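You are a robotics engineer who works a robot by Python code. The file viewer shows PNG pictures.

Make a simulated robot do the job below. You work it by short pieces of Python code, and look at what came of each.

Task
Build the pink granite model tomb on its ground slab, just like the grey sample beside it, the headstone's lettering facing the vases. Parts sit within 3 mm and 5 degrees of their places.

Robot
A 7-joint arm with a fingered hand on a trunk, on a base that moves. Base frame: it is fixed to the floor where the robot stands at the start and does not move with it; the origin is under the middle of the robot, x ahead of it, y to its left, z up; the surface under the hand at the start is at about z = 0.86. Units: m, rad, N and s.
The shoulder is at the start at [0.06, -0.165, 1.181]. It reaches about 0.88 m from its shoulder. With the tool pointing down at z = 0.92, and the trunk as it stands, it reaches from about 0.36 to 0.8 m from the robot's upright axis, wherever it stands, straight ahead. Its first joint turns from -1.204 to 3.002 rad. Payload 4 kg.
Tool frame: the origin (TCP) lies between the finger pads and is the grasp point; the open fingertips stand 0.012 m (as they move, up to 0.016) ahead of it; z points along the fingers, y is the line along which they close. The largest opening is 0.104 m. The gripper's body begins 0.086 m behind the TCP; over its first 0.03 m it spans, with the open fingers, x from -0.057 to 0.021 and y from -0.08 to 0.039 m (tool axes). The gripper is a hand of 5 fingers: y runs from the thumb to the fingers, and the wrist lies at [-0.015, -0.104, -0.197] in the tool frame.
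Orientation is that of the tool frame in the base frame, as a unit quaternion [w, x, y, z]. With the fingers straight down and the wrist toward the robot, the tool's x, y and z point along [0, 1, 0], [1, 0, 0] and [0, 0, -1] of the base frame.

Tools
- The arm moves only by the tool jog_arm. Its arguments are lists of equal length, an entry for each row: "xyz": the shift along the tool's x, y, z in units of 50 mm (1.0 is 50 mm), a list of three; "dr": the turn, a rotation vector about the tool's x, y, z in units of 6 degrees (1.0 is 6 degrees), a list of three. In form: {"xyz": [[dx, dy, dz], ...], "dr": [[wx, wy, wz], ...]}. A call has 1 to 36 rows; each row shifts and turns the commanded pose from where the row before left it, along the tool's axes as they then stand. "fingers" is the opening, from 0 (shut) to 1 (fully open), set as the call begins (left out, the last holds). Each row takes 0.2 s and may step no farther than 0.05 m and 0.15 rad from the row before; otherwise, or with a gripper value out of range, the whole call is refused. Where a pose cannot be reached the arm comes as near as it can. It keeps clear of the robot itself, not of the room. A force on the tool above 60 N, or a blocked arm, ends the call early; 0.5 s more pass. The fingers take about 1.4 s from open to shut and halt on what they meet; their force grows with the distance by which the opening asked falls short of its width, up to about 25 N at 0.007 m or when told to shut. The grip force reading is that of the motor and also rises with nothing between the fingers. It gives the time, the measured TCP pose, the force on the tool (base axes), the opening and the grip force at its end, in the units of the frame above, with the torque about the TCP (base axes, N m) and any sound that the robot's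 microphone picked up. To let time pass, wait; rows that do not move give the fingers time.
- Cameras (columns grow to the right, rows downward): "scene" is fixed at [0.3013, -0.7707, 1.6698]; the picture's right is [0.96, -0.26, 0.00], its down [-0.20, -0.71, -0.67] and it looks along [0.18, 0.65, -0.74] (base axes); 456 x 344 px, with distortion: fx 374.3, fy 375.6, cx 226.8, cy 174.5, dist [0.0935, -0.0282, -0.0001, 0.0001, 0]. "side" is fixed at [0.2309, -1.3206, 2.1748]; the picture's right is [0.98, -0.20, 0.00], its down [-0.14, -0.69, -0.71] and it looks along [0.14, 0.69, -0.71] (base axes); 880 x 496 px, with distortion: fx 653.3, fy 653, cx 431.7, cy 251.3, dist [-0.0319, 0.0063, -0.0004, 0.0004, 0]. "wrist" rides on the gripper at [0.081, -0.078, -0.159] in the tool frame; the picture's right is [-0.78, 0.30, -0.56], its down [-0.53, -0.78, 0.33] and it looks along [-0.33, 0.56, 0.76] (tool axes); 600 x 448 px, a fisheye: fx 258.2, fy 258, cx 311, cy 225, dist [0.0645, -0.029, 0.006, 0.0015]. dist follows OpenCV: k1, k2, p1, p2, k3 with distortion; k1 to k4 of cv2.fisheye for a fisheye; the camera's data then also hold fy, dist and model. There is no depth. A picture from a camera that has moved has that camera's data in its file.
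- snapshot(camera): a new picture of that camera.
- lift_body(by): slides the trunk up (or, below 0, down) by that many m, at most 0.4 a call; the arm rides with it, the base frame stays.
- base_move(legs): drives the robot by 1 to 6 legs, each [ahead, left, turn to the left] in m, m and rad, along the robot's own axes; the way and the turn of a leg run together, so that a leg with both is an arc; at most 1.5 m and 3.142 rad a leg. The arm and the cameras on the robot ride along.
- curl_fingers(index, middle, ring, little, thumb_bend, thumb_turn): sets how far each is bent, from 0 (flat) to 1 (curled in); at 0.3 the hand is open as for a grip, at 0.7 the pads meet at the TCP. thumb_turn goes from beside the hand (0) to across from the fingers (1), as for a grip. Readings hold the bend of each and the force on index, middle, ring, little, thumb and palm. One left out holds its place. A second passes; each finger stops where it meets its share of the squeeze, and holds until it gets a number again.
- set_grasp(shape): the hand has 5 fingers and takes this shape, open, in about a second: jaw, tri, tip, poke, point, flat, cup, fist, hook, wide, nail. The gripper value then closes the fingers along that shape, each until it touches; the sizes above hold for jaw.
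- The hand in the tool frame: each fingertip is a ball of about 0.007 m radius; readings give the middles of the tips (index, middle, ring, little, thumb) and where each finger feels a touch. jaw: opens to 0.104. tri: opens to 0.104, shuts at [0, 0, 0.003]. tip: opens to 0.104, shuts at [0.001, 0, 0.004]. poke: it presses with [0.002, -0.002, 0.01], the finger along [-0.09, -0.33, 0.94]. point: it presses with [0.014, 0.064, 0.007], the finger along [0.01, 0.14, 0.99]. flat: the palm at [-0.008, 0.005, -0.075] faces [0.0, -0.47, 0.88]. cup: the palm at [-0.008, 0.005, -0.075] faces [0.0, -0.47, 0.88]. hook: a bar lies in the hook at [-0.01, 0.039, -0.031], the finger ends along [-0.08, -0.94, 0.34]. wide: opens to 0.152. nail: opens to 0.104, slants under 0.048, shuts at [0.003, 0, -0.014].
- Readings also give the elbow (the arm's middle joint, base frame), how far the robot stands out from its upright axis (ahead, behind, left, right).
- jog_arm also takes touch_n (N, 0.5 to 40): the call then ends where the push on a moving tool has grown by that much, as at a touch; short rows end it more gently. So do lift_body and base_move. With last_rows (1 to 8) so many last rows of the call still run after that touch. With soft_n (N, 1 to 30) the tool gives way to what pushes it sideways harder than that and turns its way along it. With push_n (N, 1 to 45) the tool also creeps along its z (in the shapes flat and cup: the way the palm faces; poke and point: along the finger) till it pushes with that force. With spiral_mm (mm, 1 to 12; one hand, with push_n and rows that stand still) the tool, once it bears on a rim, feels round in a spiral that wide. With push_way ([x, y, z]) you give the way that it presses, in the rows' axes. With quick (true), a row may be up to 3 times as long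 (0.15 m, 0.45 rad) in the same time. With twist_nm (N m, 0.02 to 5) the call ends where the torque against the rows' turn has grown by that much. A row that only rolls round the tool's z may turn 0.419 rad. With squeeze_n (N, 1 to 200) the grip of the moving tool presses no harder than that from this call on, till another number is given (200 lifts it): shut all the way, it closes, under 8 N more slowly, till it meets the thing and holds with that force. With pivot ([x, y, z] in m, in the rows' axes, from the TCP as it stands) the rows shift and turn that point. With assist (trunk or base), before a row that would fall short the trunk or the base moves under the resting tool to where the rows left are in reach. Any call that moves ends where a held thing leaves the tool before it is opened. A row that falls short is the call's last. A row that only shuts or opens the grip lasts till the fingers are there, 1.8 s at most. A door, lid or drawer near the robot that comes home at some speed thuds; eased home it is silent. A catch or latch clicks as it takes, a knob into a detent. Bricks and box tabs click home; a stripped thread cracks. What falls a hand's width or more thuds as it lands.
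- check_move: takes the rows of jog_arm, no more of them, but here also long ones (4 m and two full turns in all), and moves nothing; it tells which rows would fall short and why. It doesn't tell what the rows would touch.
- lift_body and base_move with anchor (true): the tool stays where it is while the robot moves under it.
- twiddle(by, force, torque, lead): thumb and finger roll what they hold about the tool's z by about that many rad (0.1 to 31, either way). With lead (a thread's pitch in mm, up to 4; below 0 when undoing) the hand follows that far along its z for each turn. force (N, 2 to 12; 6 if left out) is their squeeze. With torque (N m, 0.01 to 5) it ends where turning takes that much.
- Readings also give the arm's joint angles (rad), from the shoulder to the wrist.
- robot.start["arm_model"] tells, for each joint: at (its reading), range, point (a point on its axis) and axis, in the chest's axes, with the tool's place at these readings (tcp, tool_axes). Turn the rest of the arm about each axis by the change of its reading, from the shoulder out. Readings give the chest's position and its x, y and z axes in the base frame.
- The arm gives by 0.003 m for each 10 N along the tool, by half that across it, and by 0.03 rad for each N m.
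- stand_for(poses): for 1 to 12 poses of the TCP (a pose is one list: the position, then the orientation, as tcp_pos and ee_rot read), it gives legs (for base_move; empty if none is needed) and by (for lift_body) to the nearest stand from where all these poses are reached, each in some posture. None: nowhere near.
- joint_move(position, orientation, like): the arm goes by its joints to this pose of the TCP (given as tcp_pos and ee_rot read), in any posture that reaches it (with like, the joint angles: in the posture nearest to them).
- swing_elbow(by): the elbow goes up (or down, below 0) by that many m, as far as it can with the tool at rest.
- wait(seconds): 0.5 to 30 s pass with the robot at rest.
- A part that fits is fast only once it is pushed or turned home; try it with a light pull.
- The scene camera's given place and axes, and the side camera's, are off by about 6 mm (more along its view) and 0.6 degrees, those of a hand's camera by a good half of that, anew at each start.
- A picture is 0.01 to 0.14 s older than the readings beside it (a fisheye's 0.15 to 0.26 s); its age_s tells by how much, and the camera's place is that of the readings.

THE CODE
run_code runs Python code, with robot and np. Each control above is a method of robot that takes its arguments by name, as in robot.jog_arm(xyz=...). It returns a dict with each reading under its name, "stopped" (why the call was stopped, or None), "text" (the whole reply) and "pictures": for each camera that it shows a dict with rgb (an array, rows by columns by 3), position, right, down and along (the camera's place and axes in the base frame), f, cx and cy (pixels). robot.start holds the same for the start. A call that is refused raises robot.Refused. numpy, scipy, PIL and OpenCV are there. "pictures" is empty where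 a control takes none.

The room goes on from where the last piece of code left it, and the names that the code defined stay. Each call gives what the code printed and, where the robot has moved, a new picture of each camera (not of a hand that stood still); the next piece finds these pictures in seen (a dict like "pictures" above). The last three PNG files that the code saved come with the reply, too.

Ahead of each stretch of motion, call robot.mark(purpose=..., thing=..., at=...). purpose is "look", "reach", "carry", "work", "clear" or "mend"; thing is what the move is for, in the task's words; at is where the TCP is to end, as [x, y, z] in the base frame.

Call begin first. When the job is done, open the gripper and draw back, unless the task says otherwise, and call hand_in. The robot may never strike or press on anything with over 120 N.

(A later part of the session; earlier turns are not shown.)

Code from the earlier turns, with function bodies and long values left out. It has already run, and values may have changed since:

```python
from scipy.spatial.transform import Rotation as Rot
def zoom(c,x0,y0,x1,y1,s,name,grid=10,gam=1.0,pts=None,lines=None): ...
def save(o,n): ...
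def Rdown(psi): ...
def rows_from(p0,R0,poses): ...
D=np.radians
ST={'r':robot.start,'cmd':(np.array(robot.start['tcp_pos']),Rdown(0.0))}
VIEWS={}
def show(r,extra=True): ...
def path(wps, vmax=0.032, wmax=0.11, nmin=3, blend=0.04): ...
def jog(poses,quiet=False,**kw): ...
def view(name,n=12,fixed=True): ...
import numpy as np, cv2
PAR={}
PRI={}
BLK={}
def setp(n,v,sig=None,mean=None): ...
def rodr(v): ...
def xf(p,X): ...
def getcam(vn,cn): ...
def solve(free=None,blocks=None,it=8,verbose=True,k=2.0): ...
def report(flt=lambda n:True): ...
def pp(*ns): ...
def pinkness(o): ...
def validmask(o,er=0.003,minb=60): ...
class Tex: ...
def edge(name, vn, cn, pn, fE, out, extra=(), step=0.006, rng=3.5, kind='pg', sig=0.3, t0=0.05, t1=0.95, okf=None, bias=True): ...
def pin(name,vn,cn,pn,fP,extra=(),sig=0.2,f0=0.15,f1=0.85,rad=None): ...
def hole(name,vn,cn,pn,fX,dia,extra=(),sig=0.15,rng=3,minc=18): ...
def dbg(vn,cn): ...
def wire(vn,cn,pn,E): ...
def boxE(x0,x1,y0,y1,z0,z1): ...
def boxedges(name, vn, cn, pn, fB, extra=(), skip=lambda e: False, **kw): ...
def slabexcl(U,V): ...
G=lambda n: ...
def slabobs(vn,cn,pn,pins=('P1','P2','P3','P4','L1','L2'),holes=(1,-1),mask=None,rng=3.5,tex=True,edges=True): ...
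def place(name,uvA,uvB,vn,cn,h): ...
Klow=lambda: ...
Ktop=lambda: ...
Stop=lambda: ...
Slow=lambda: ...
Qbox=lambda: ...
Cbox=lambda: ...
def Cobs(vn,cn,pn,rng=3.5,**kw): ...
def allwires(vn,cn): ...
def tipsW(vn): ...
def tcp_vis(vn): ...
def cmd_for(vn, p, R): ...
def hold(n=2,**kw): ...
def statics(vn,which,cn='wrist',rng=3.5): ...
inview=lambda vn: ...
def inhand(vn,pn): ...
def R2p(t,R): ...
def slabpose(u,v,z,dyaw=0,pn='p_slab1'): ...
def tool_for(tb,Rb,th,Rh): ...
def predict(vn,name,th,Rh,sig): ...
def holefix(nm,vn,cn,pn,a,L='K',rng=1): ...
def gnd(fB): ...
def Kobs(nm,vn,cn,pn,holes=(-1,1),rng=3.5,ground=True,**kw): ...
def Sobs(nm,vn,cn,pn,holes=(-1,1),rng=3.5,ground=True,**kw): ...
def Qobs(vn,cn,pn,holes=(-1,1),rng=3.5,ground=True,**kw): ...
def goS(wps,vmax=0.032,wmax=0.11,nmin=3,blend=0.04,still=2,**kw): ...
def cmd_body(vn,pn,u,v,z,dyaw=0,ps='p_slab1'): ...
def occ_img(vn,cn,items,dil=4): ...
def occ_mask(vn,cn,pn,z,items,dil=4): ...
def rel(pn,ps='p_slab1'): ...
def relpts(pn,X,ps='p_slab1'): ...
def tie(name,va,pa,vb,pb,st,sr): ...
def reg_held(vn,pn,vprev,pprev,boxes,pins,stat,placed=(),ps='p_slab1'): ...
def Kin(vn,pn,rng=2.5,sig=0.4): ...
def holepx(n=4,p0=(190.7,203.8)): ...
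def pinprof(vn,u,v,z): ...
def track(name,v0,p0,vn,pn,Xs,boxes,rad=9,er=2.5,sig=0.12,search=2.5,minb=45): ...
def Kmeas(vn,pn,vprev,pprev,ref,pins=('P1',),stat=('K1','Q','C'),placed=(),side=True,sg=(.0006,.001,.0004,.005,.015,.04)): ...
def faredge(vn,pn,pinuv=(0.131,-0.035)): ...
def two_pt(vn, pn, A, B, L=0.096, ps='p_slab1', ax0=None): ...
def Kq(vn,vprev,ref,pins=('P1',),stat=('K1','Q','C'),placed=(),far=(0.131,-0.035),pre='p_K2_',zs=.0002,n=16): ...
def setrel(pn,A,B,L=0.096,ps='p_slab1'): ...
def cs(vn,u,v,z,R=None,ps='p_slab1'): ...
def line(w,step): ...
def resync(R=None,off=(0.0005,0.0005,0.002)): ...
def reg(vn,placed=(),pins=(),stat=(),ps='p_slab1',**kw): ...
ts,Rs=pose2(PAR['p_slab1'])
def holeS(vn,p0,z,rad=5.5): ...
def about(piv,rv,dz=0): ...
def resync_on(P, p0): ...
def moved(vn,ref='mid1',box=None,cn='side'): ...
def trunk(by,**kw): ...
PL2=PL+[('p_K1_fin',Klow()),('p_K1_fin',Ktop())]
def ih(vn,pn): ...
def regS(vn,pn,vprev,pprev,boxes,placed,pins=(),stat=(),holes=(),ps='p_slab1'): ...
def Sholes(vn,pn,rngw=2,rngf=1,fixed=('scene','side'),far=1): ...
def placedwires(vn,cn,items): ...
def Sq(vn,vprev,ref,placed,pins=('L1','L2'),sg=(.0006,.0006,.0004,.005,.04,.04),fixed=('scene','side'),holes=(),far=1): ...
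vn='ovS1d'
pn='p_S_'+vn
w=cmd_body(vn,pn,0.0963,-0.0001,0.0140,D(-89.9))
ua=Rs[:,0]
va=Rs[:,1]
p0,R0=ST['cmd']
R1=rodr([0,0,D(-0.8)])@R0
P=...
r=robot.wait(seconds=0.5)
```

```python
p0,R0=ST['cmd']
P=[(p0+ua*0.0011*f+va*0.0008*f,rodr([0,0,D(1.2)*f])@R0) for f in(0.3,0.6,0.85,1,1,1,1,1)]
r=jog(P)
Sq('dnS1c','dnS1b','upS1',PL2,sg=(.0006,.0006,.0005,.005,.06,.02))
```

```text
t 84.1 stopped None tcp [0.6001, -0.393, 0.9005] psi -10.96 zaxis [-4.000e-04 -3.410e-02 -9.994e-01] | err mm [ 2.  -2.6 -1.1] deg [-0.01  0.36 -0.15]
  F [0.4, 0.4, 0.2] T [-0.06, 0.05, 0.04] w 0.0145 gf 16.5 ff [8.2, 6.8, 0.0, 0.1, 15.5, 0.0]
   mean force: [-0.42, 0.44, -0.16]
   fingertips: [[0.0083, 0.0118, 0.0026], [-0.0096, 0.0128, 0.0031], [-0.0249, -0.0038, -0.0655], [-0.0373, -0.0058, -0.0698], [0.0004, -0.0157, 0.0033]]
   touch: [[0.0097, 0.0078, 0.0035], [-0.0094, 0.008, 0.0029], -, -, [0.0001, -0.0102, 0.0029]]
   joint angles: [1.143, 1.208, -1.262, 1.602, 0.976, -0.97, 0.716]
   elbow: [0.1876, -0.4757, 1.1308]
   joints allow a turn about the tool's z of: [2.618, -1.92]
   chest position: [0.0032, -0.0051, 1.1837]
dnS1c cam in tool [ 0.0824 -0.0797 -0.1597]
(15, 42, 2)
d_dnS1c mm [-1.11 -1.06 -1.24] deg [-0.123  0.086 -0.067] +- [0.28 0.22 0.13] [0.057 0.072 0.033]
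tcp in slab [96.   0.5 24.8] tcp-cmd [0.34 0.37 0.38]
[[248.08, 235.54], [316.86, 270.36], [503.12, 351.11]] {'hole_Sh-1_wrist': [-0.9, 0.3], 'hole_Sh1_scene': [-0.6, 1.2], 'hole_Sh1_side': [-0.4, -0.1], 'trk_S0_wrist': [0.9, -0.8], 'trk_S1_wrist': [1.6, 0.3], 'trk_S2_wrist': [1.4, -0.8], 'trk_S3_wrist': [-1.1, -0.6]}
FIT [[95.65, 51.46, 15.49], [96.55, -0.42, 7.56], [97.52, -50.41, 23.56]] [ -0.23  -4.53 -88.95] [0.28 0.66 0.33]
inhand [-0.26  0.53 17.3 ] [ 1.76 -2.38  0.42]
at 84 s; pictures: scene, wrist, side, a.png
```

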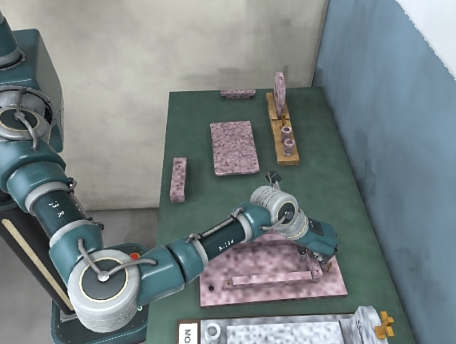

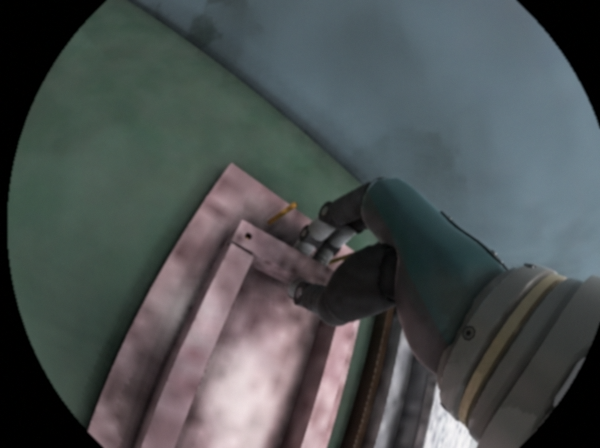

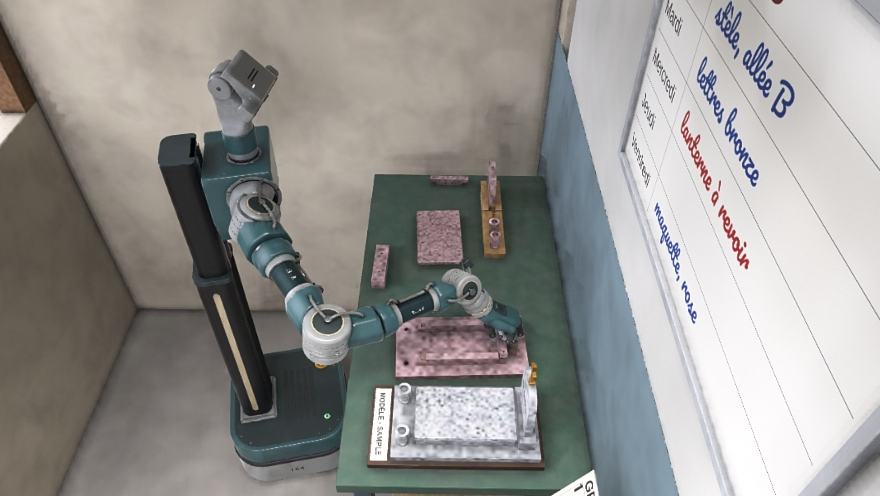

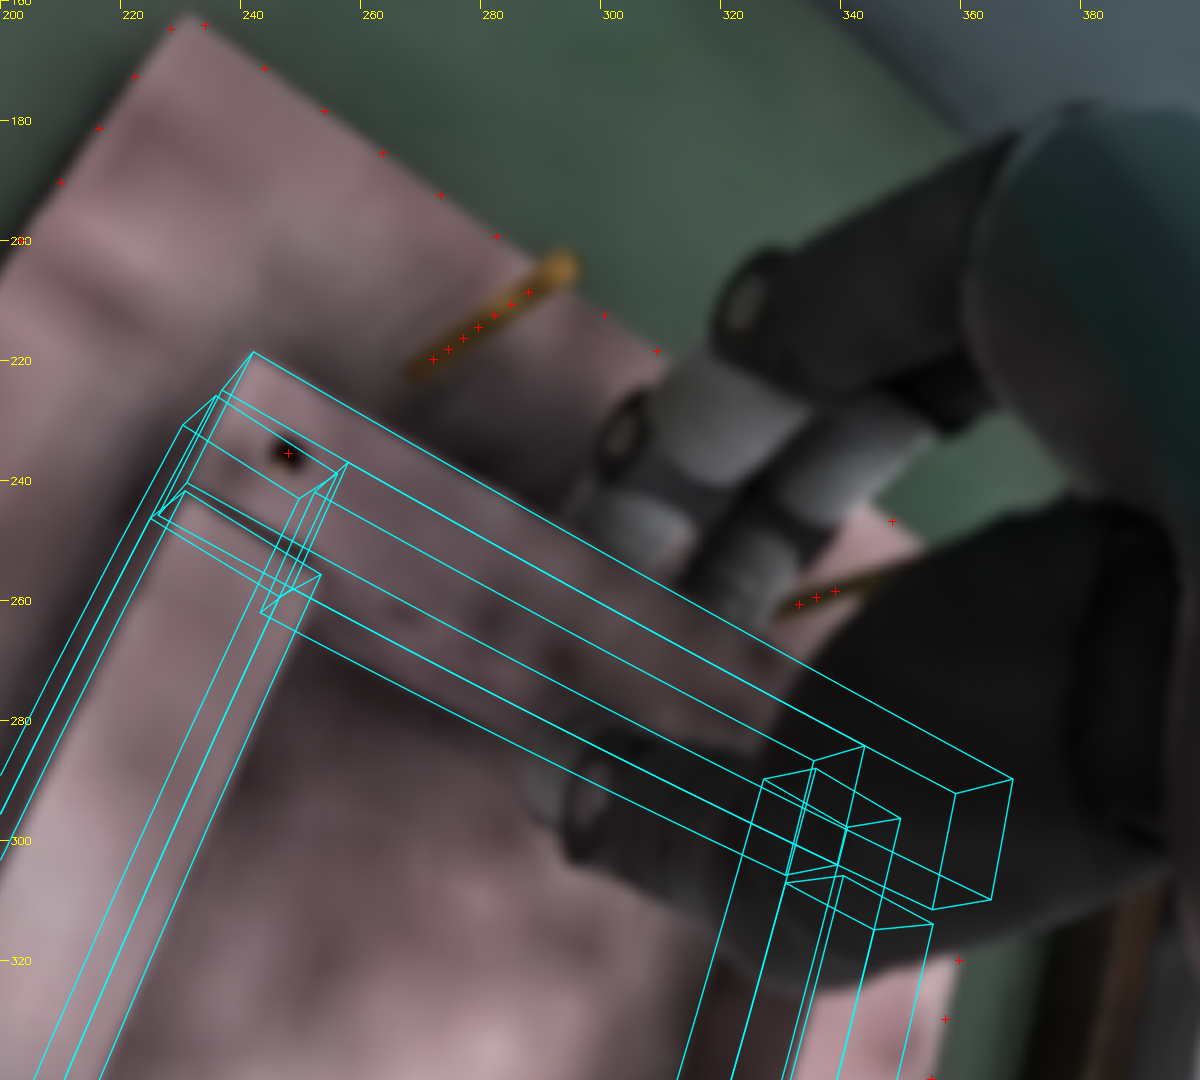

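```python
p0,R0=ST['cmd']
# raising the +v end is a turn about +u
P=[(p0-ua*0.0006*min(1,2*f)+va*0.0012*min(1,2*f)+[0,0,0.0014*f],rodr([0,0,D(-0.6)*min(1,2*f)])@rodr(ua*D(3.3)*f)@R0) for f in(0.15,0.35,0.55,0.75,0.9,1,1,1,1,1)]
r=jog(P)
Sq('dnS1d','dnS1c','upS1',PL2,sg=(.0006,.0006,.0005,.005,.06,.02))
```

```text
t 86.6 stopped None tcp [0.5977, -0.3913, 0.9017] psi -11.61 zaxis [ 0.0133  0.0186 -0.9997] | err mm [ 0.  -2.2 -1.3] deg [-0.23  0.19 -0.17]
  F [0.1, -2.9, -2.3] T [-0.07, 0.0, -0.02] w 0.0145 gf 17.2 ff [8.7, 6.5, 0.1, 0.0, 14.5, 0.0]
   mean force: [-0.33, -3.24, -1.64]
   fingertips: [[0.0083, 0.0118, 0.0026], [-0.0096, 0.0128, 0.0031], [-0.0249, -0.0038, -0.0655], [-0.0373, -0.0058, -0.0698], [0.0004, -0.0157, 0.0033]]
   touch: [[0.0093, 0.0071, 0.0034], [-0.0085, 0.0082, 0.0028], -, -, [-0.0001, -0.0108, 0.0028]]
   joint angles: [1.126, 1.227, -1.25, 1.606, 1.018, -0.93, 0.721]
   elbow: [0.1795, -0.478, 1.1321]
   joints allow a turn about the tool's z of: [2.618, -1.92]
   chest position: [0.0032, -0.0057, 1.1837]
dnS1d cam in tool [ 0.0811 -0.0793 -0.157 ]
(18, 42, 2)
d_dnS1d mm [-0.96 -1.79 -2.16] deg [-0.124  0.129 -0.08 ] +- [0.27 0.22 0.13] [0.058 0.069 0.033]
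tcp in slab [94.4  1.3 24.6] tcp-cmd [-0.65  0.14 -1.25]
[[248.63, 235.97], [315.69, 271.24], [502.09, 351.93]] {'hole_Sh-1_wrist': [-0.8, -0.1], 'hole_Sh1_scene': [-0.4, 0.8], 'hole_Sh1_side': [0.0, 0.0], 'trk_S0_wrist': [-0.0, -0.5], 'trk_S1_wrist': [1.6, 0.9], 'trk_S2_wrist': [1.3, -0.9], 'trk_S3_wrist': [-0.7, -0.1]}
FIT [[94.49, 52.29, 18.27], [95.09, 0.94, 7.4], [95.59, -49.88, 20.51]] [  0.2   -1.26 -89.38] [0.28 0.67 0.33]
inhand [-0.63  0.5  17.21] [ 1.87 -2.24  0.41]
at 87 s; pictures: scene, wrist, side, a.png
```

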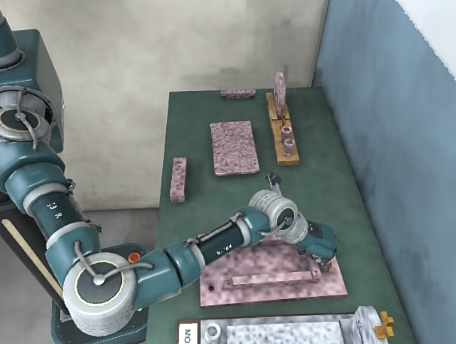

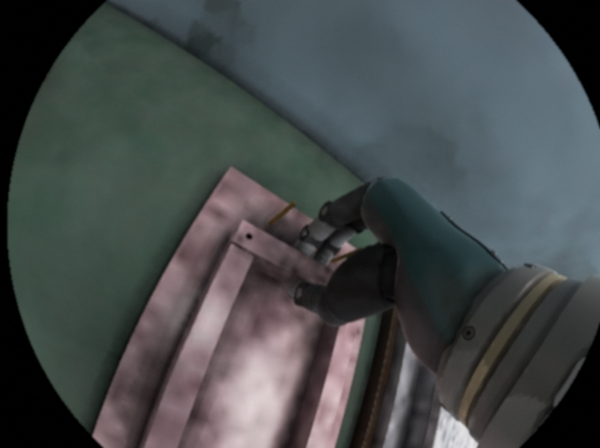

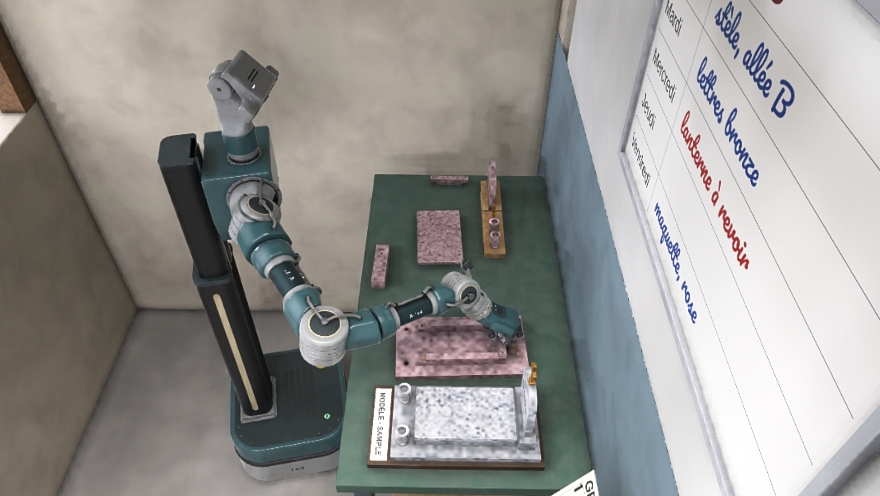

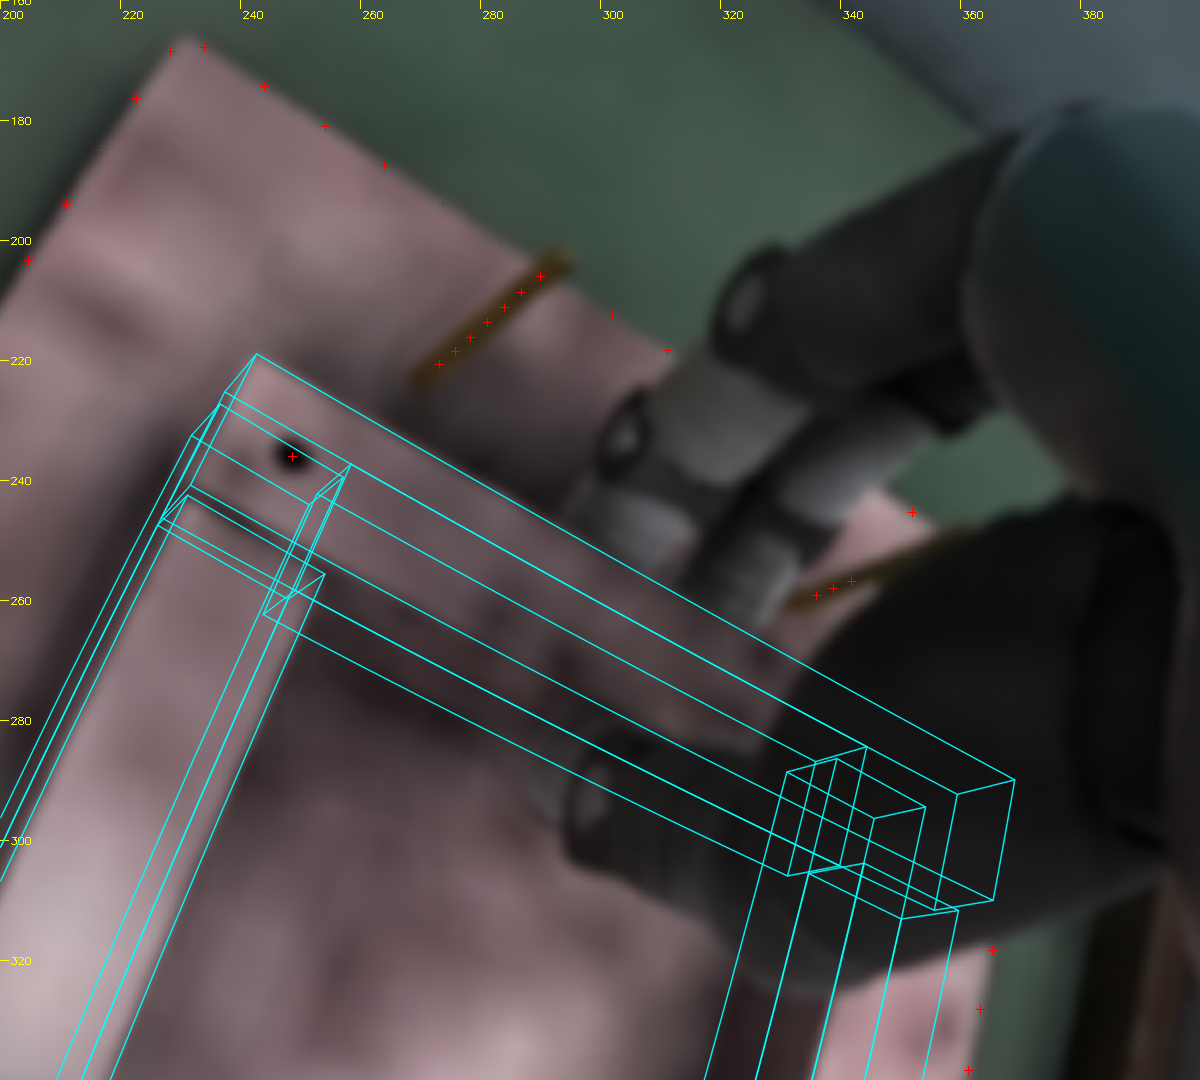

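```python
p0,R0=ST['cmd']
P=[(p0+ua*0.0007*min(1,3*f)-va*0.0008*min(1,3*f)-[0,0,0.0095*f],rodr(ua*D(1.0)*min(1,2*f))@R0) for f in np.linspace(0,1,7)[1:]]
r=jog(P,touch_n=6)
if r['stopped']: resync_on(P,(p0,R0))
r=robot.wait(seconds=0.5); ST['r']=r; show(r,False)
Sq('dnS1e','dnS1d','upS1',PL2,sg=(.0006,.0006,.0005,.005,.06,.02))
```

```text
t 88.1 stopped None tcp [0.5989, -0.3924, 0.8933] psi -11.62 zaxis [ 0.0165  0.0367 -0.9992] | err mm [ 0.7 -2.4 -0.2] deg [-0.17  0.19 -0.16]
  F [-2.1, -2.9, 0.4] T [-0.02, -0.01, 0.01] w 0.0144 gf 17.6 ff [8.7, 5.9, 0.0, 0.0, 15.5, 0.1]
   fingertips: [[0.0083, 0.0118, 0.0026], [-0.0096, 0.0128, 0.0031], [-0.0249, -0.0038, -0.0655], [-0.0373, -0.0058, -0.0698], [0.0004, -0.0157, 0.0033]]
   touch: [[0.0089, 0.0078, 0.0028], [-0.0089, 0.0086, 0.0027], -, -, [0.0009, -0.0098, 0.0035]]
   joint angles: [1.112, 1.222, -1.25, 1.585, 1.03, -0.902, 0.716]
   elbow: [0.184, -0.4771, 1.1305]
   joints allow a turn about the tool's z of: [2.618, -1.745]
   chest position: [0.0027, -0.0052, 1.1837]
t 88.6 stopped None tcp [0.5989, -0.3925, 0.8932] psi -11.62 zaxis [ 0.0165  0.0367 -0.9992] | err mm [ 0.7 -2.5 -0.3] deg [-0.17  0.19 -0.16]
  F [-2.5, -2.0, 0.4] T [0.03, -0.02, -0.02] w 0.0145 gf 17.5 ff [8.6, 5.8, 0.1, 0.1, 16.2, 0.0]
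dnS1e cam in tool [ 0.0824 -0.0777 -0.1593]
(19, 43, 2)
d_dnS1e mm [-1.26 -0.36 -2.1 ] deg [-0.207  0.047 -0.135] +- [0.27 0.21 0.13] [0.056 0.07  0.032]
tcp in slab [95.5  0.9 17.5] tcp-cmd [-0.25  0.49  1.1 ]
[[249.59, 234.96], [315.34, 273.7], [502.07, 354.36]] {'hole_Sh-1_wrist': [-0.3, 0.6], 'hole_Sh1_scene': [-0.3, -0.3], 'hole_Sh1_side': [0.0, 0.3], 'trk_S0_wrist': [1.1, -3.2], 'trk_S1_wrist': [0.0, 0.1], 'trk_S2_wrist': [0.7, -1.2], 'trk_S3_wrist': [-0.5, 0.5]}
FIT [[96.21, 51.95, 12.77], [96.15, 0.99, 0.2], [96.09, -50.25, 11.62]] [-2.000e-02  6.500e-01 -9.007e+01] [0.28 0.66 0.33]
inhand [-0.52  0.6  17.26] [ 1.26 -1.41  0.4 ]
at 89 s; pictures: scene, wrist, side, a.png
```

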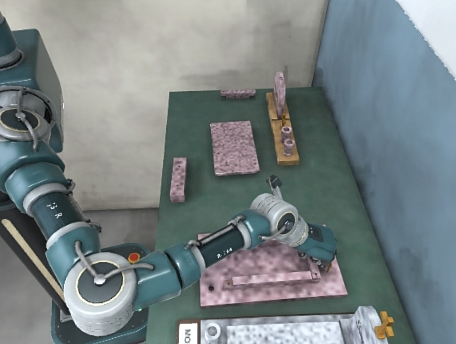

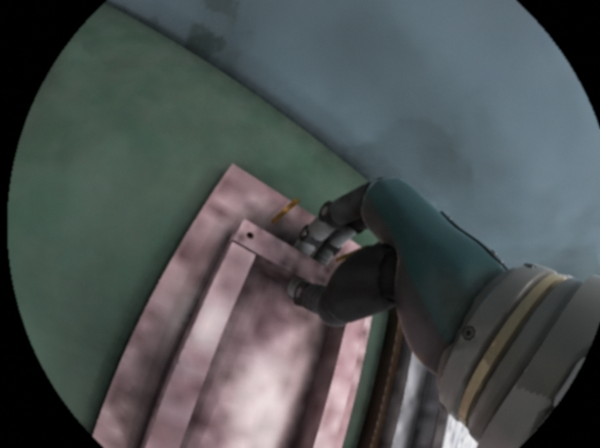

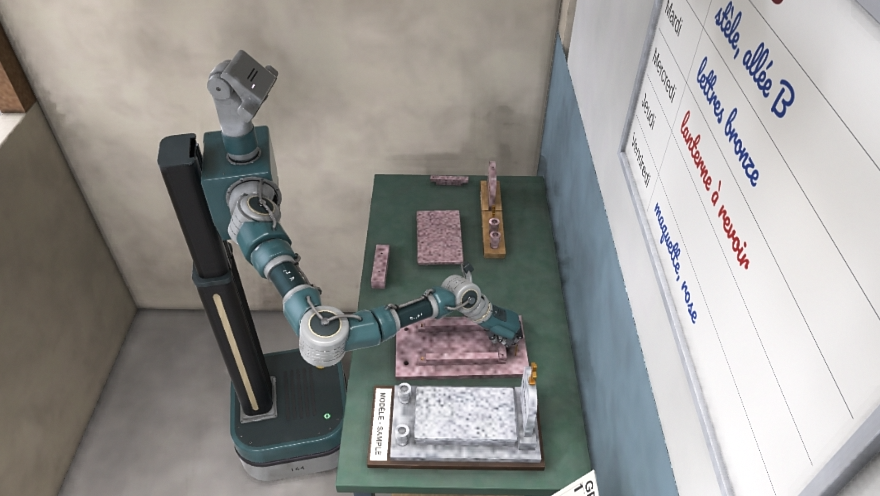

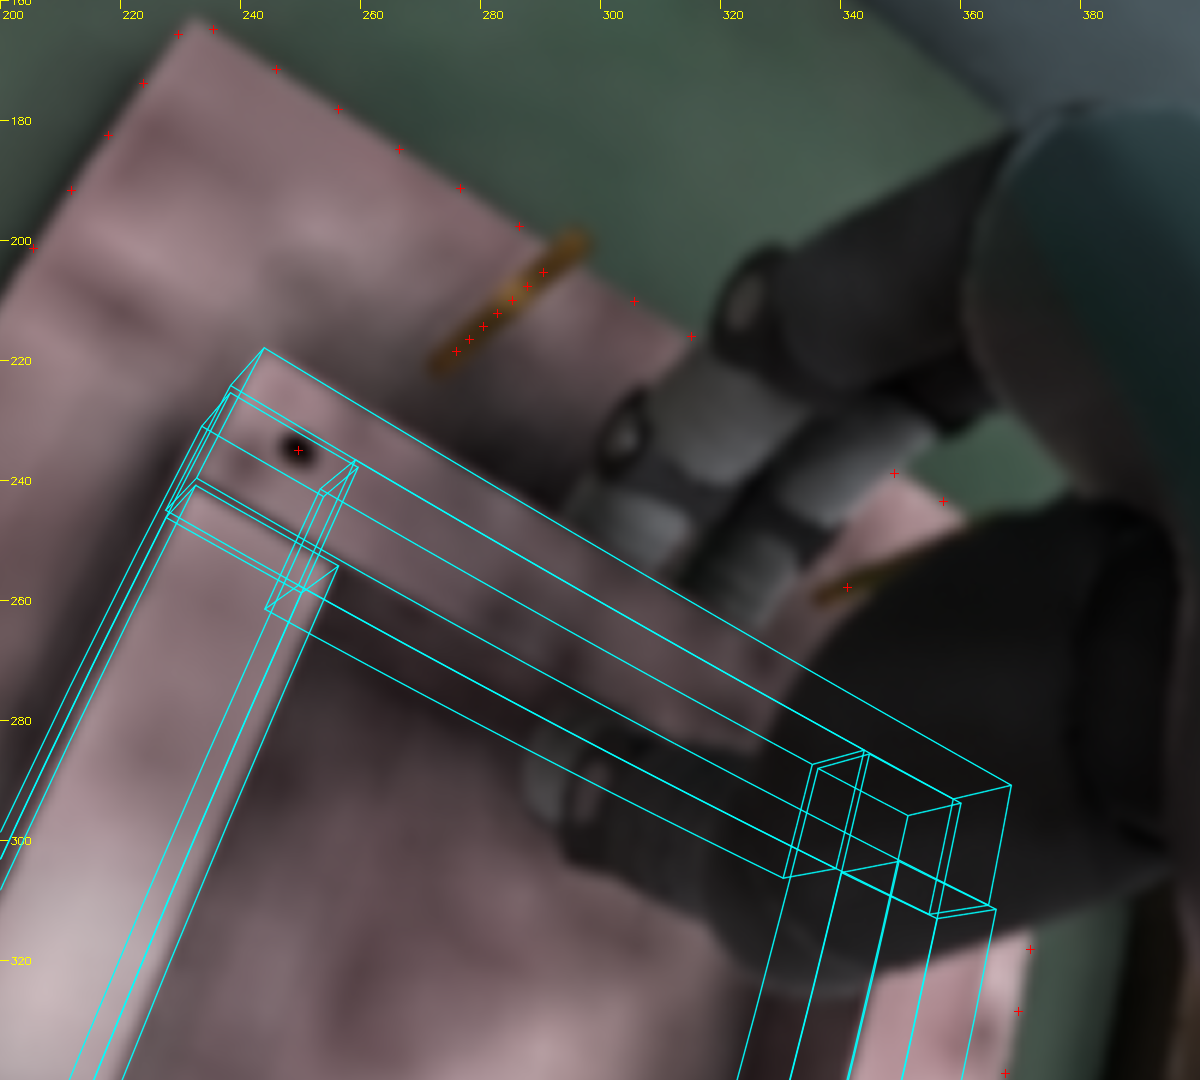

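```python
setrel('p_S1_fin',(96,51.1,0),(96,-51.1,0),L=0.0511)
PL3=PL2+[('p_S1_fin',Slow()),('p_S1_fin',Stop())]
k=PAR['p_S2']; tgt=np.array([k[0],k[1],k[2]+0.0185]); Rk=Rdown(k[5]+np.pi/2)
p0,R0=ST['cmd']
robot.mark(purpose='clear',thing='short kerb',at=[float(a) for a in p0+[0,0,0.06]])
r=hold(2,fingers=0.34,quiet=True)
robot.mark(purpose='reach',thing='second short kerb',at=[float(a) for a in tgt])
w=cmd_for('dnS1e',tgt,Rk); rv=Rot.from_matrix(w[1]@R0.T).as_rotvec()
wps=[(p0+[0,0,0.075],R0),(np.array([0.56,0.05,0.975]),rodr(rv*0.75)@R0),(w[0]+[0,0,0.07],w[1]),(w[0]+[0,0,0.034],w[1])]
P=path(wps,0.042,0.11,3,0.03); xyz,dr=rows_from(*ST['cmd'],P); print(len(P),robot.check_move(xyz=xyz,dr=dr)['text'][:100])
r=jog(P+[P[-1]]*4)
vn='hovS2'; v=view(vn)
zoom(v['wrist'],100,100,460,400,3.5,'a.png',grid=20,lines=allwires(vn,'wrist'))
save(np.hstack([zoom(v['side'],410,305,520,375,6,None,lines=placedwires(vn,'side',PL3[4:])),zoom(v['scene'],215,225,335,295,6,None,lines=placedwires(vn,'scene',PL3[4:]))]),'b.png')
```

```text
21 every row is in reach
fingertips at the last pose, as now bent (base frame): [[0.618, 0.294, 0.908],
t 96.3 stopped None tcp [0.6198, 0.2685, 0.9114] psi 75.29 zaxis [-0.0086  0.0112 -0.9999] | err mm [-0.7 -1.1 -1.4] deg [ 0.25  0.2  -0.4 ]
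  F [0.0, -0.1, -0.8] T [0.0, 0.0, 0.02] w 0.0348 gf 0.0 ff [0.0, 0.0, 0.0, 0.0, 0.0, 0.1]
   mean force: [-0.14, 0.09, -0.01]
   fingertips: [[0.0087, 0.0245, 0.004], [-0.009, 0.0243, 0.0036], [-0.025, -0.0074, -0.0563], [-0.0372, -0.0081, -0.0622], [0.0001, -0.0261, 0.0023]]
   joint angles: [1.389, -0.243, -1.442, 0.607, 1.681, -0.958, -0.588]
   elbow: [0.3819, -0.0633, 1.1269]
   joints allow a turn about the tool's z of: [1.396, -0.175]
   chest position: [0.0046, 0.0001, 1.1854]
hovS2 cam in tool [ 0.0808 -0.0784 -0.1601]
at 96 s; pictures: scene, wrist, side, a.png, b.png
```

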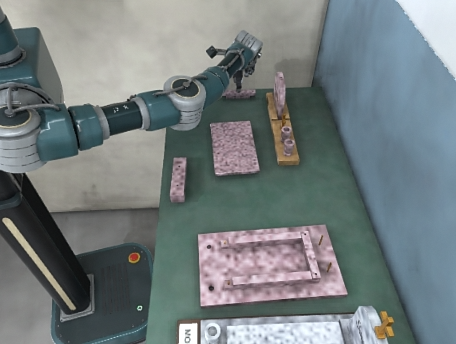

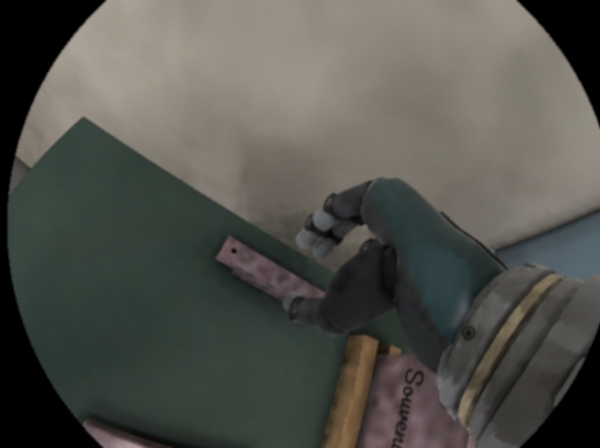

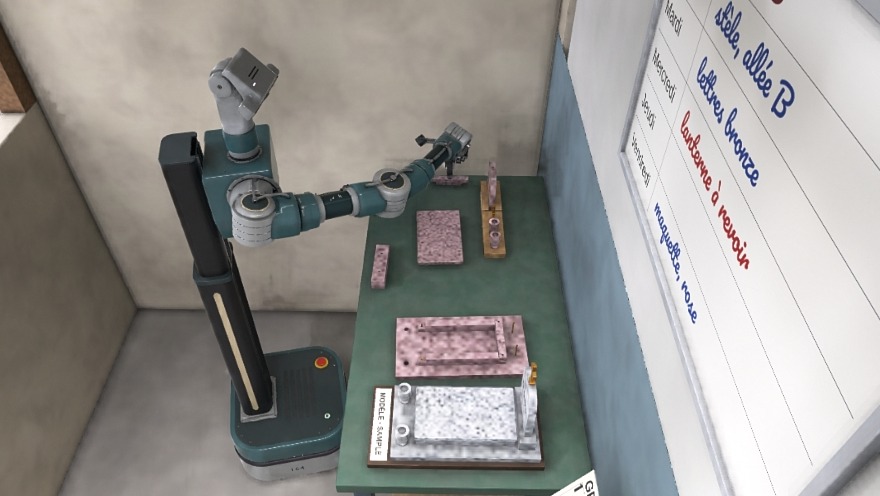

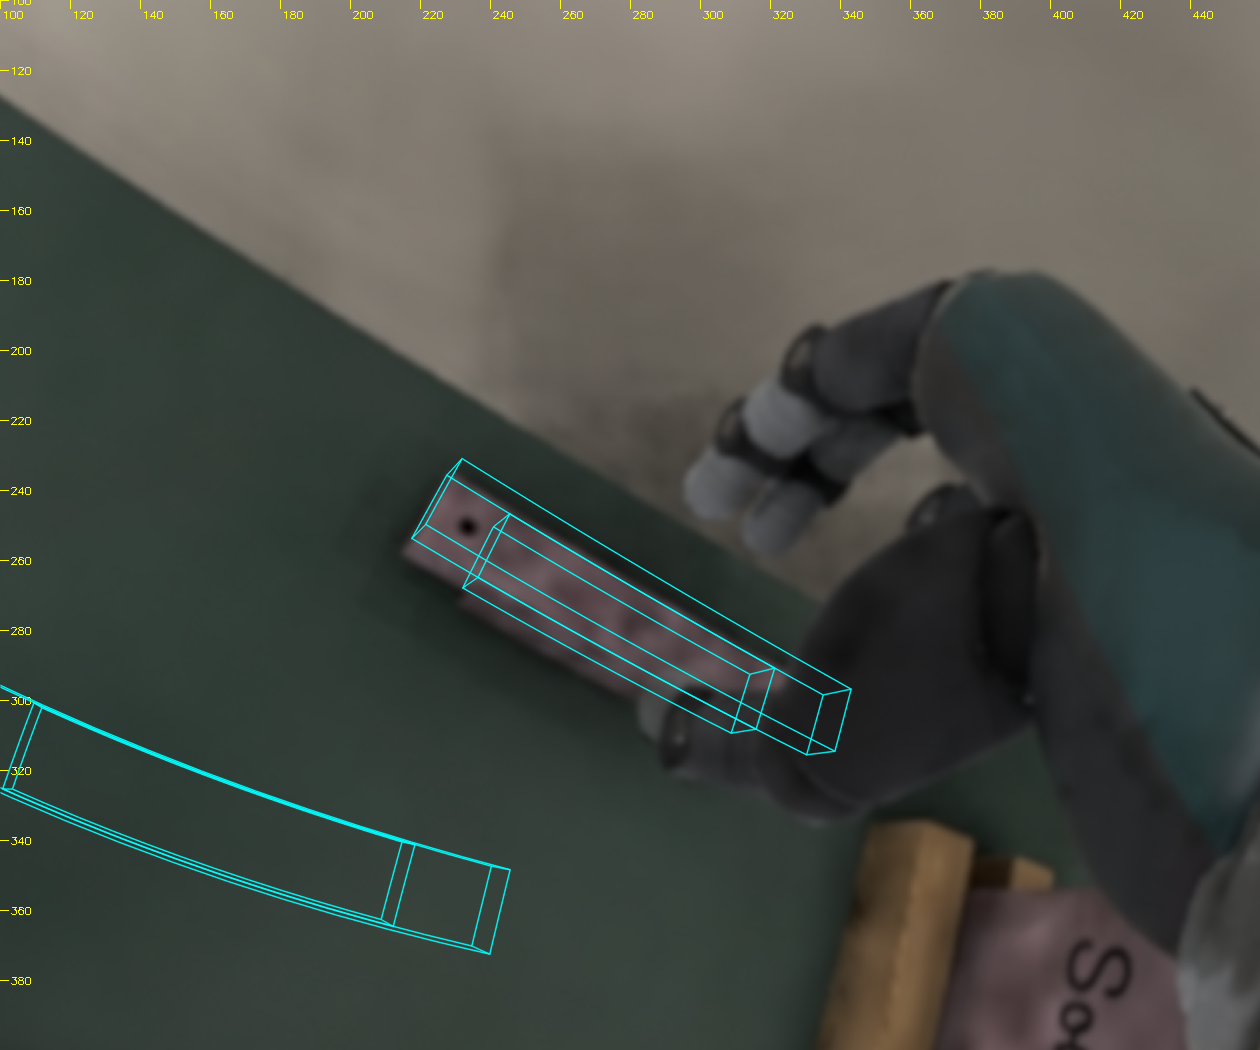

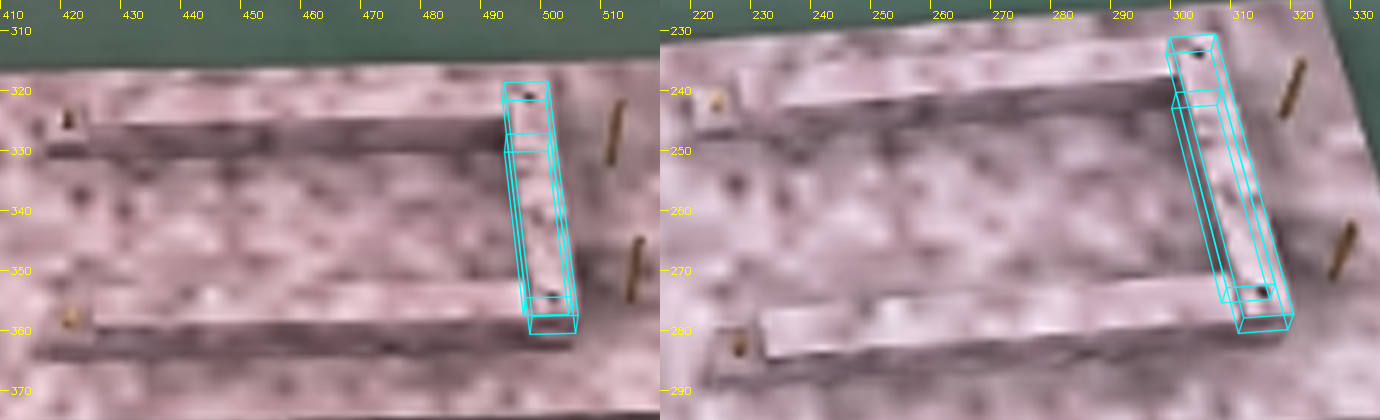

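```python
vn='hovS2'; getcam(vn,'wrist'); PRI['d_'+vn][1][:3]=0.002
for itr in range(3):
    print(Sobs('S2',vn,'wrist','p_S2',(-1,),rng=6 if itr==0 else 3)); solve(free=['d_'+vn,'p_S2'],it=5)
pp('d_'+vn,'p_S2')
k=PAR['p_S2']; tgt=np.array([k[0],k[1],k[2]+0.0185]); Rk=Rdown(k[5]+np.pi/2)
pa,Ra=tcp_vis(vn); print((pa-tgt)*1000)
w=cmd_for(vn,tgt,Rk)
xyz,dr=rows_from(*ST['cmd'],[w]); print(robot.check_move(xyz=xyz,dr=dr)['text'][:100])
r=goS([w],vmax=0.014,still=1,quiet=True)
r=hold(5,fingers=0.095)
vn='grS2'; v=view(vn); pn='p_S_grS2'
setp(pn,PAR['p_S2'],[.002,.002,.0002,1e-3,1e-3,.05]); getcam(vn,'wrist'); PAR['d_'+vn][:]=PAR['d_hovS2']; PRI['d_'+vn][0][:]=PAR['d_hovS2']
for itr in range(2):
    print(Sobs('S',vn,'wrist',pn,(-1,))); solve(free=['d_'+vn,pn],blocks=inview(vn))
ih(vn,pn)
pf=xf(PAR['p_slab1'],[-0.096,0,0.018])
robot.mark(purpose='carry',thing='second short kerb',at=[float(a) for a in pf])
p0,R0=ST['cmd']
r=goS([(p0+[-0.012,-0.008,0.04],R0)],vmax=0.02,still=4)
vn='upS2'; v=view(vn); pn='p_S_upS2'; getcam(vn,'wrist')
predict(vn,pn,*inhand('grS2','p_S_grS2'),[.001,.001,.0005,.005,.01,.03])
for itr in range(2):
    print(Sobs('S',vn,'wrist',pn,(-1,),ground=False)); solve(free=[pn],blocks=inview(vn))
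ih(vn,pn); report(lambda n:inview(vn)(n) and n.split('_')[1][:2] in('Su','Sl','Sh'))
save(np.vstack([zoom(VIEWS[q]['wrist'],200,210,400,340,6,None,grid=20,pts=dbg(q,'wrist'),lines=wire(q,'wrist','p_S_'+q,boxE(*Slow())+boxE(*Stop()))) for q in('grS2','upS2')]),'a.png')
```

```text
(41, [True])
cost 95 it 5 N 12
(42, [True])
cost 93 it 3 N 12
(42, [True])
cost 93 it 1 N 12
d_hovS2 mm [ 1.34 -3.03  2.25] deg [ 0.087  0.016 -0.048] +- [0.46 0.42 0.73] [0.108 0.112 0.105]
p_S2 mm [620.19 269.84 861.4 ] deg [ -0.     -0.    -14.662] +- [0.16 0.11 0.02] [0.006 0.006 0.132]
[ 0.32600525  2.46238764 32.4967475 ]
every row is in reach
fingertips at the last pose, as now bent (base frame): [[0.617, 0.292, 0.875],
t 99.4 stopped None tcp [0.6213, 0.267, 0.8788] psi 75.52 zaxis [ 0.0015 -0.0042 -1.    ] | err mm [ 1.1 -0.2 -1.5] deg [-0.04  0.19  0.1 ]
  F [-0.4, -0.3, -0.5] T [-0.01, -0.02, -0.01] w 0.014 gf 16.6 ff [7.9, 8.2, 0.1, 0.1, 16.1, 0.0]
   mean force: [-0.03, -0.09, -0.11]
   fingertips: [[0.0094, 0.0138, 0.0039], [-0.008, 0.0148, 0.003], [-0.0261, -0.0056, -0.0651], [-0.0369, -0.0069, -0.0695], [-0.0001, -0.0125, 0.0022]]
   touch: [[0.0089, 0.0097, 0.0045], [-0.0091, 0.0088, 0.003], -, -, [-0.0001, -0.008, 0.0021]]
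   joint angles: [1.337, -0.257, -1.447, 0.571, 1.653, -0.925, -0.628]
   elbow: [0.3756, -0.0601, 1.1119]
   joints allow a turn about the tool's z of: [1.396, 0.0]
   chest position: [0.0047, 0.0005, 1.1854]
grS2 cam in tool [ 0.0807 -0.0794 -0.1579]
(28, [True])
cost 18 it 7 N 12
(26, [True])
cost 12 it 4 N 12
inhand [ 0.92  0.7  15.09] [-1.34 -0.04 -0.26]
t 101.5 stopped None tcp [0.6073, 0.2563, 0.9188] psi 75.52 zaxis [ 0.0015 -0.0042 -1.    ] | err mm [-0.9 -2.9 -1.5] deg [-0.04  0.19  0.1 ]
  F [0.2, 0.1, -2.8] T [0.0, -0.04, 0.01] w 0.0148 gf 18.7 ff [7.4, 7.5, 0.0, 0.0, 14.8, 0.1]
   mean force: [-0.05, 0.12, -0.84]
   fingertips: [[0.0088, 0.0145, 0.0019], [-0.0086, 0.0134, 0.0032], [-0.0252, -0.0045, -0.067], [-0.0367, -0.005, -0.0711], [0.0, -0.0138, 0.0026]]
   touch: [[0.0087, 0.0089, 0.0032], [-0.0088, 0.0089, 0.0026], -, -, [-0.0003, -0.009, 0.0015]]
   joint angles: [1.412, -0.147, -1.489, 0.806, 1.651, -0.944, -0.463]
   elbow: [0.3916, -0.0987, 1.1345]
   joints allow a turn about the tool's z of: [1.571, -0.349]
   chest position: [0.0027, -0.0005, 1.1837]
upS2 cam in tool [ 0.0811 -0.0779 -0.1599]
(26, [True])
cost 11 it 8 N 6
(26, [True])
cost 12 it 5 N 6
inhand [ 0.36  0.77 15.51] [-1.18 -0.05 -0.33]
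  edge_Supy0z0_upS2_wrist            n=  3 rms=0.44 med=0.36 mean=0.39
  edge_Supy1z1_upS2_wrist            n=  9 rms=0.35 med=0.21 mean=0.26
  edge_Supx0z0_upS2_wrist            n=  2 rms=1.84 med=1.44 mean=-1.14
  edge_Supx0y1_upS2_wrist            n=  2 rms=1.52 med=1.35 mean=1.35
  edge_Sloy0z0_upS2_wrist            n=  9 rms=0.57 med=0.26 mean=0.15
  edge_Slox0z0_upS2_wrist            n=  1 rms=1.83 med=1.83 mean=-1.83
  hole_Sh-1_upS2_wrist               n=  2 rms=0.26 med=0.26 mean=-0.01
at 102 s; pictures: scene, wrist, side, a.png
```

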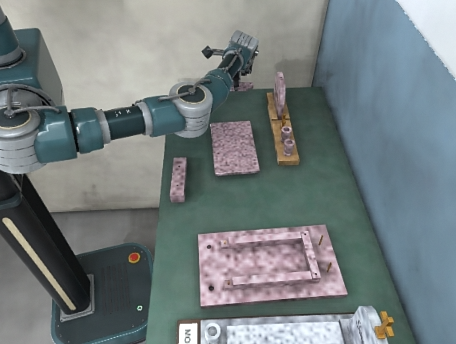

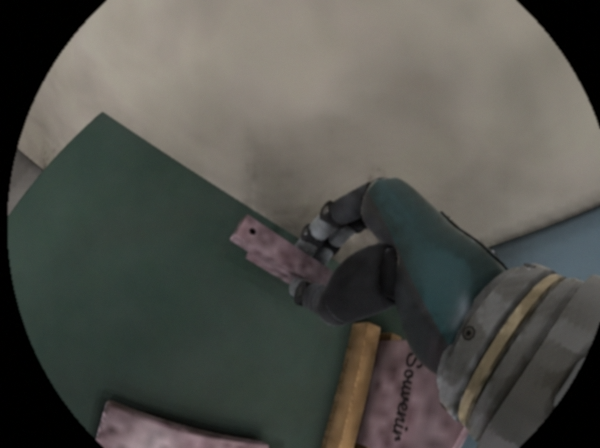

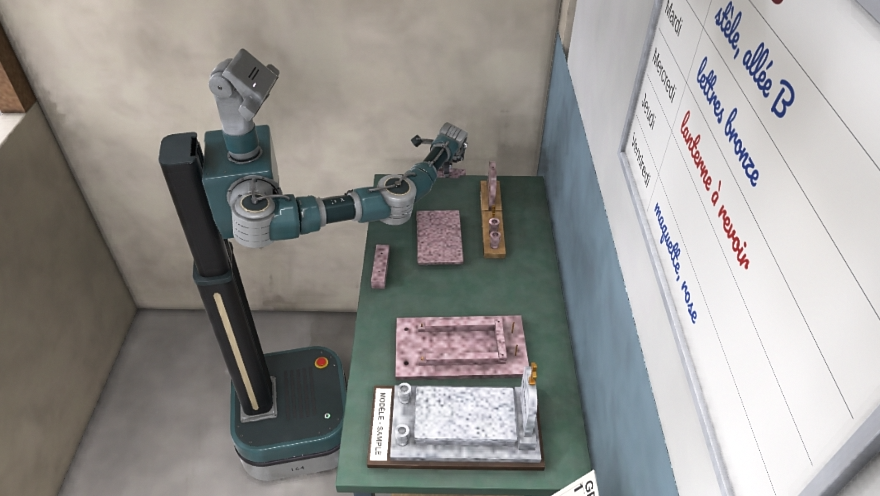

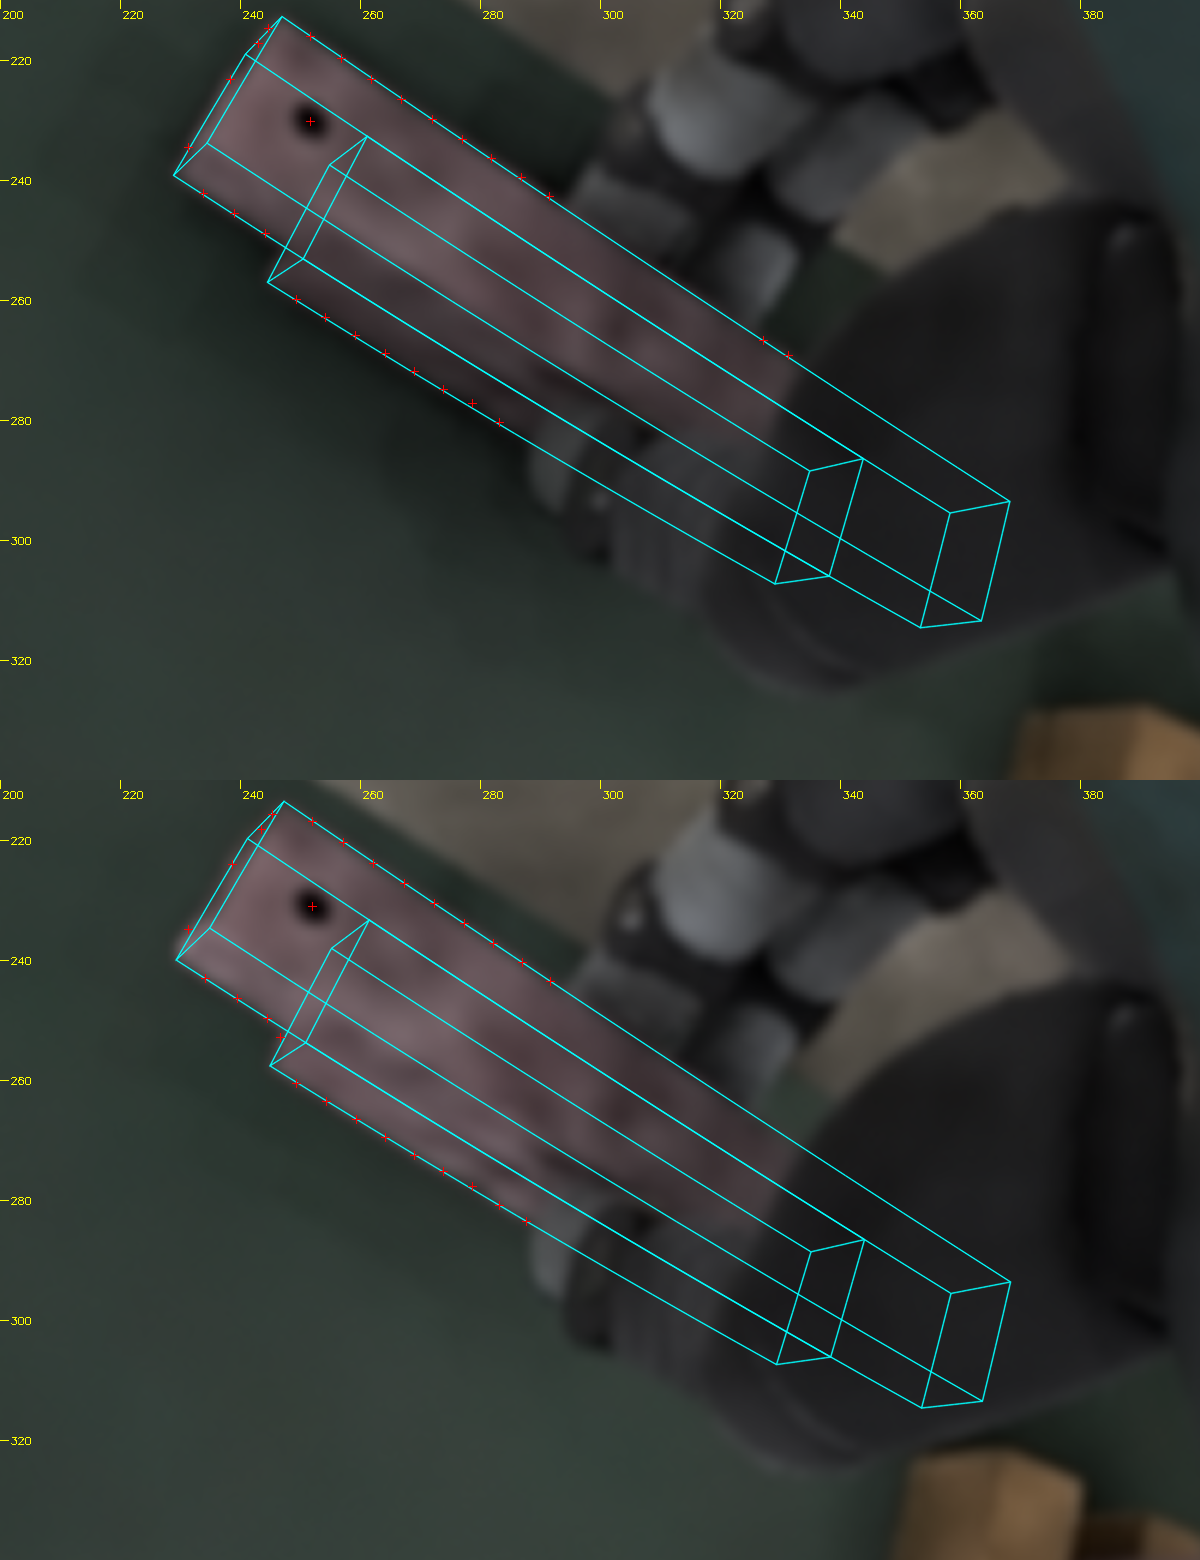

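```python
for vn in('hovS2','grS2','upS2'):
    PRI['d_'+vn]=(np.array([-0.0004,-0.0002,-0.001,0,0.001,0]),np.array([.001]*3+[.002]*3))
    print(Cobs(vn,'wrist','p_C',rng=5))
tie('S2','grS2','p_S_grS2','upS2','p_S_upS2',(.001,.001,.0003),(.005,.005,.02))
PRI['p_S_upS2'][1][:]=[.01,.01,.01,.02,.02,.05]; PRI['p_S_grS2'][1][:2]=.01
BLK['con_S2same']=(['p_S2','p_S_grS2'],lambda:(PAR['p_S2'][:2]-PAR['p_S_grS2'][:2])/0.0008)
for cn in('scene','side'): print(Sobs('S',"upS2",cn,'p_S_upS2',(),rng=1.5,ground=False))
fr=['d_hovS2','d_grS2','d_upS2','p_S2','p_S_grS2','p_S_upS2']
solve(free=fr); 
for vn in('hovS2','grS2','upS2'): Cobs(vn,'wrist','p_C')
solve(free=fr); pp(*fr); ih('grS2','p_S_grS2'); ih('upS2','p_S_upS2')
report(lambda n:'S2_' in n and n.startswith('edge_C'))
```

```text
0
0
6
(15, [])
(15, [])
cost 156 it 5 N 36
cost 161 it 8 N 36
d_hovS2 mm [ 1.5  -2.67  0.05] deg [ 0.209  0.129 -0.072] +- [0.39 0.4  0.42] [0.101 0.105 0.103]
d_grS2 mm [-0.32 -1.39  0.58] deg [0.115 0.108 0.016] +- [0.6  0.64 0.59] [0.107 0.108 0.113]
d_upS2 mm [ 0.1   0.21 -0.08] deg [ 0.056  0.07  -0.1  ] +- [0.46 0.41 0.32] [0.105 0.106 0.1  ]
p_S2 mm [620.15 269.76 861.41] deg [ -0.    -0.   -14.55] +- [0.16 0.1  0.02] [0.006 0.006 0.129]
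p_S_grS2 mm [619.89 268.63 861.43] deg [-1.6000e-02  3.0000e-03 -1.5637e+01] +- [0.65 0.65 0.2 ] [0.057 0.057 0.195]
p_S_upS2 mm [607.19 257.26 903.67] deg [ -0.032  -0.066 -15.484] +- [0.31 0.36 0.35] [0.284 0.263 0.249]
inhand [ 0.81  1.16 15.96] [-1.27  0.03 -0.19]
inhand [ 0.36  1.01 16.04] [-1.11  0.09 -0.21]
  edge_Cy1z1_upS2_wrist              n=  2 rms=1.22 med=1.21 mean=-1.21
  edge_Cx1z0_upS2_wrist              n=  3 rms=0.49 med=0.30 mean=-0.06
  edge_Cx1y1_upS2_wrist              n=  2 rms=0.94 med=0.78 mean=0.78
  edge_Cx1z0_hovS2_wrist             n=  1 rms=1.34 med=1.34 mean=-1.34
at 102 s; pictures: none, as the robot has not moved
```

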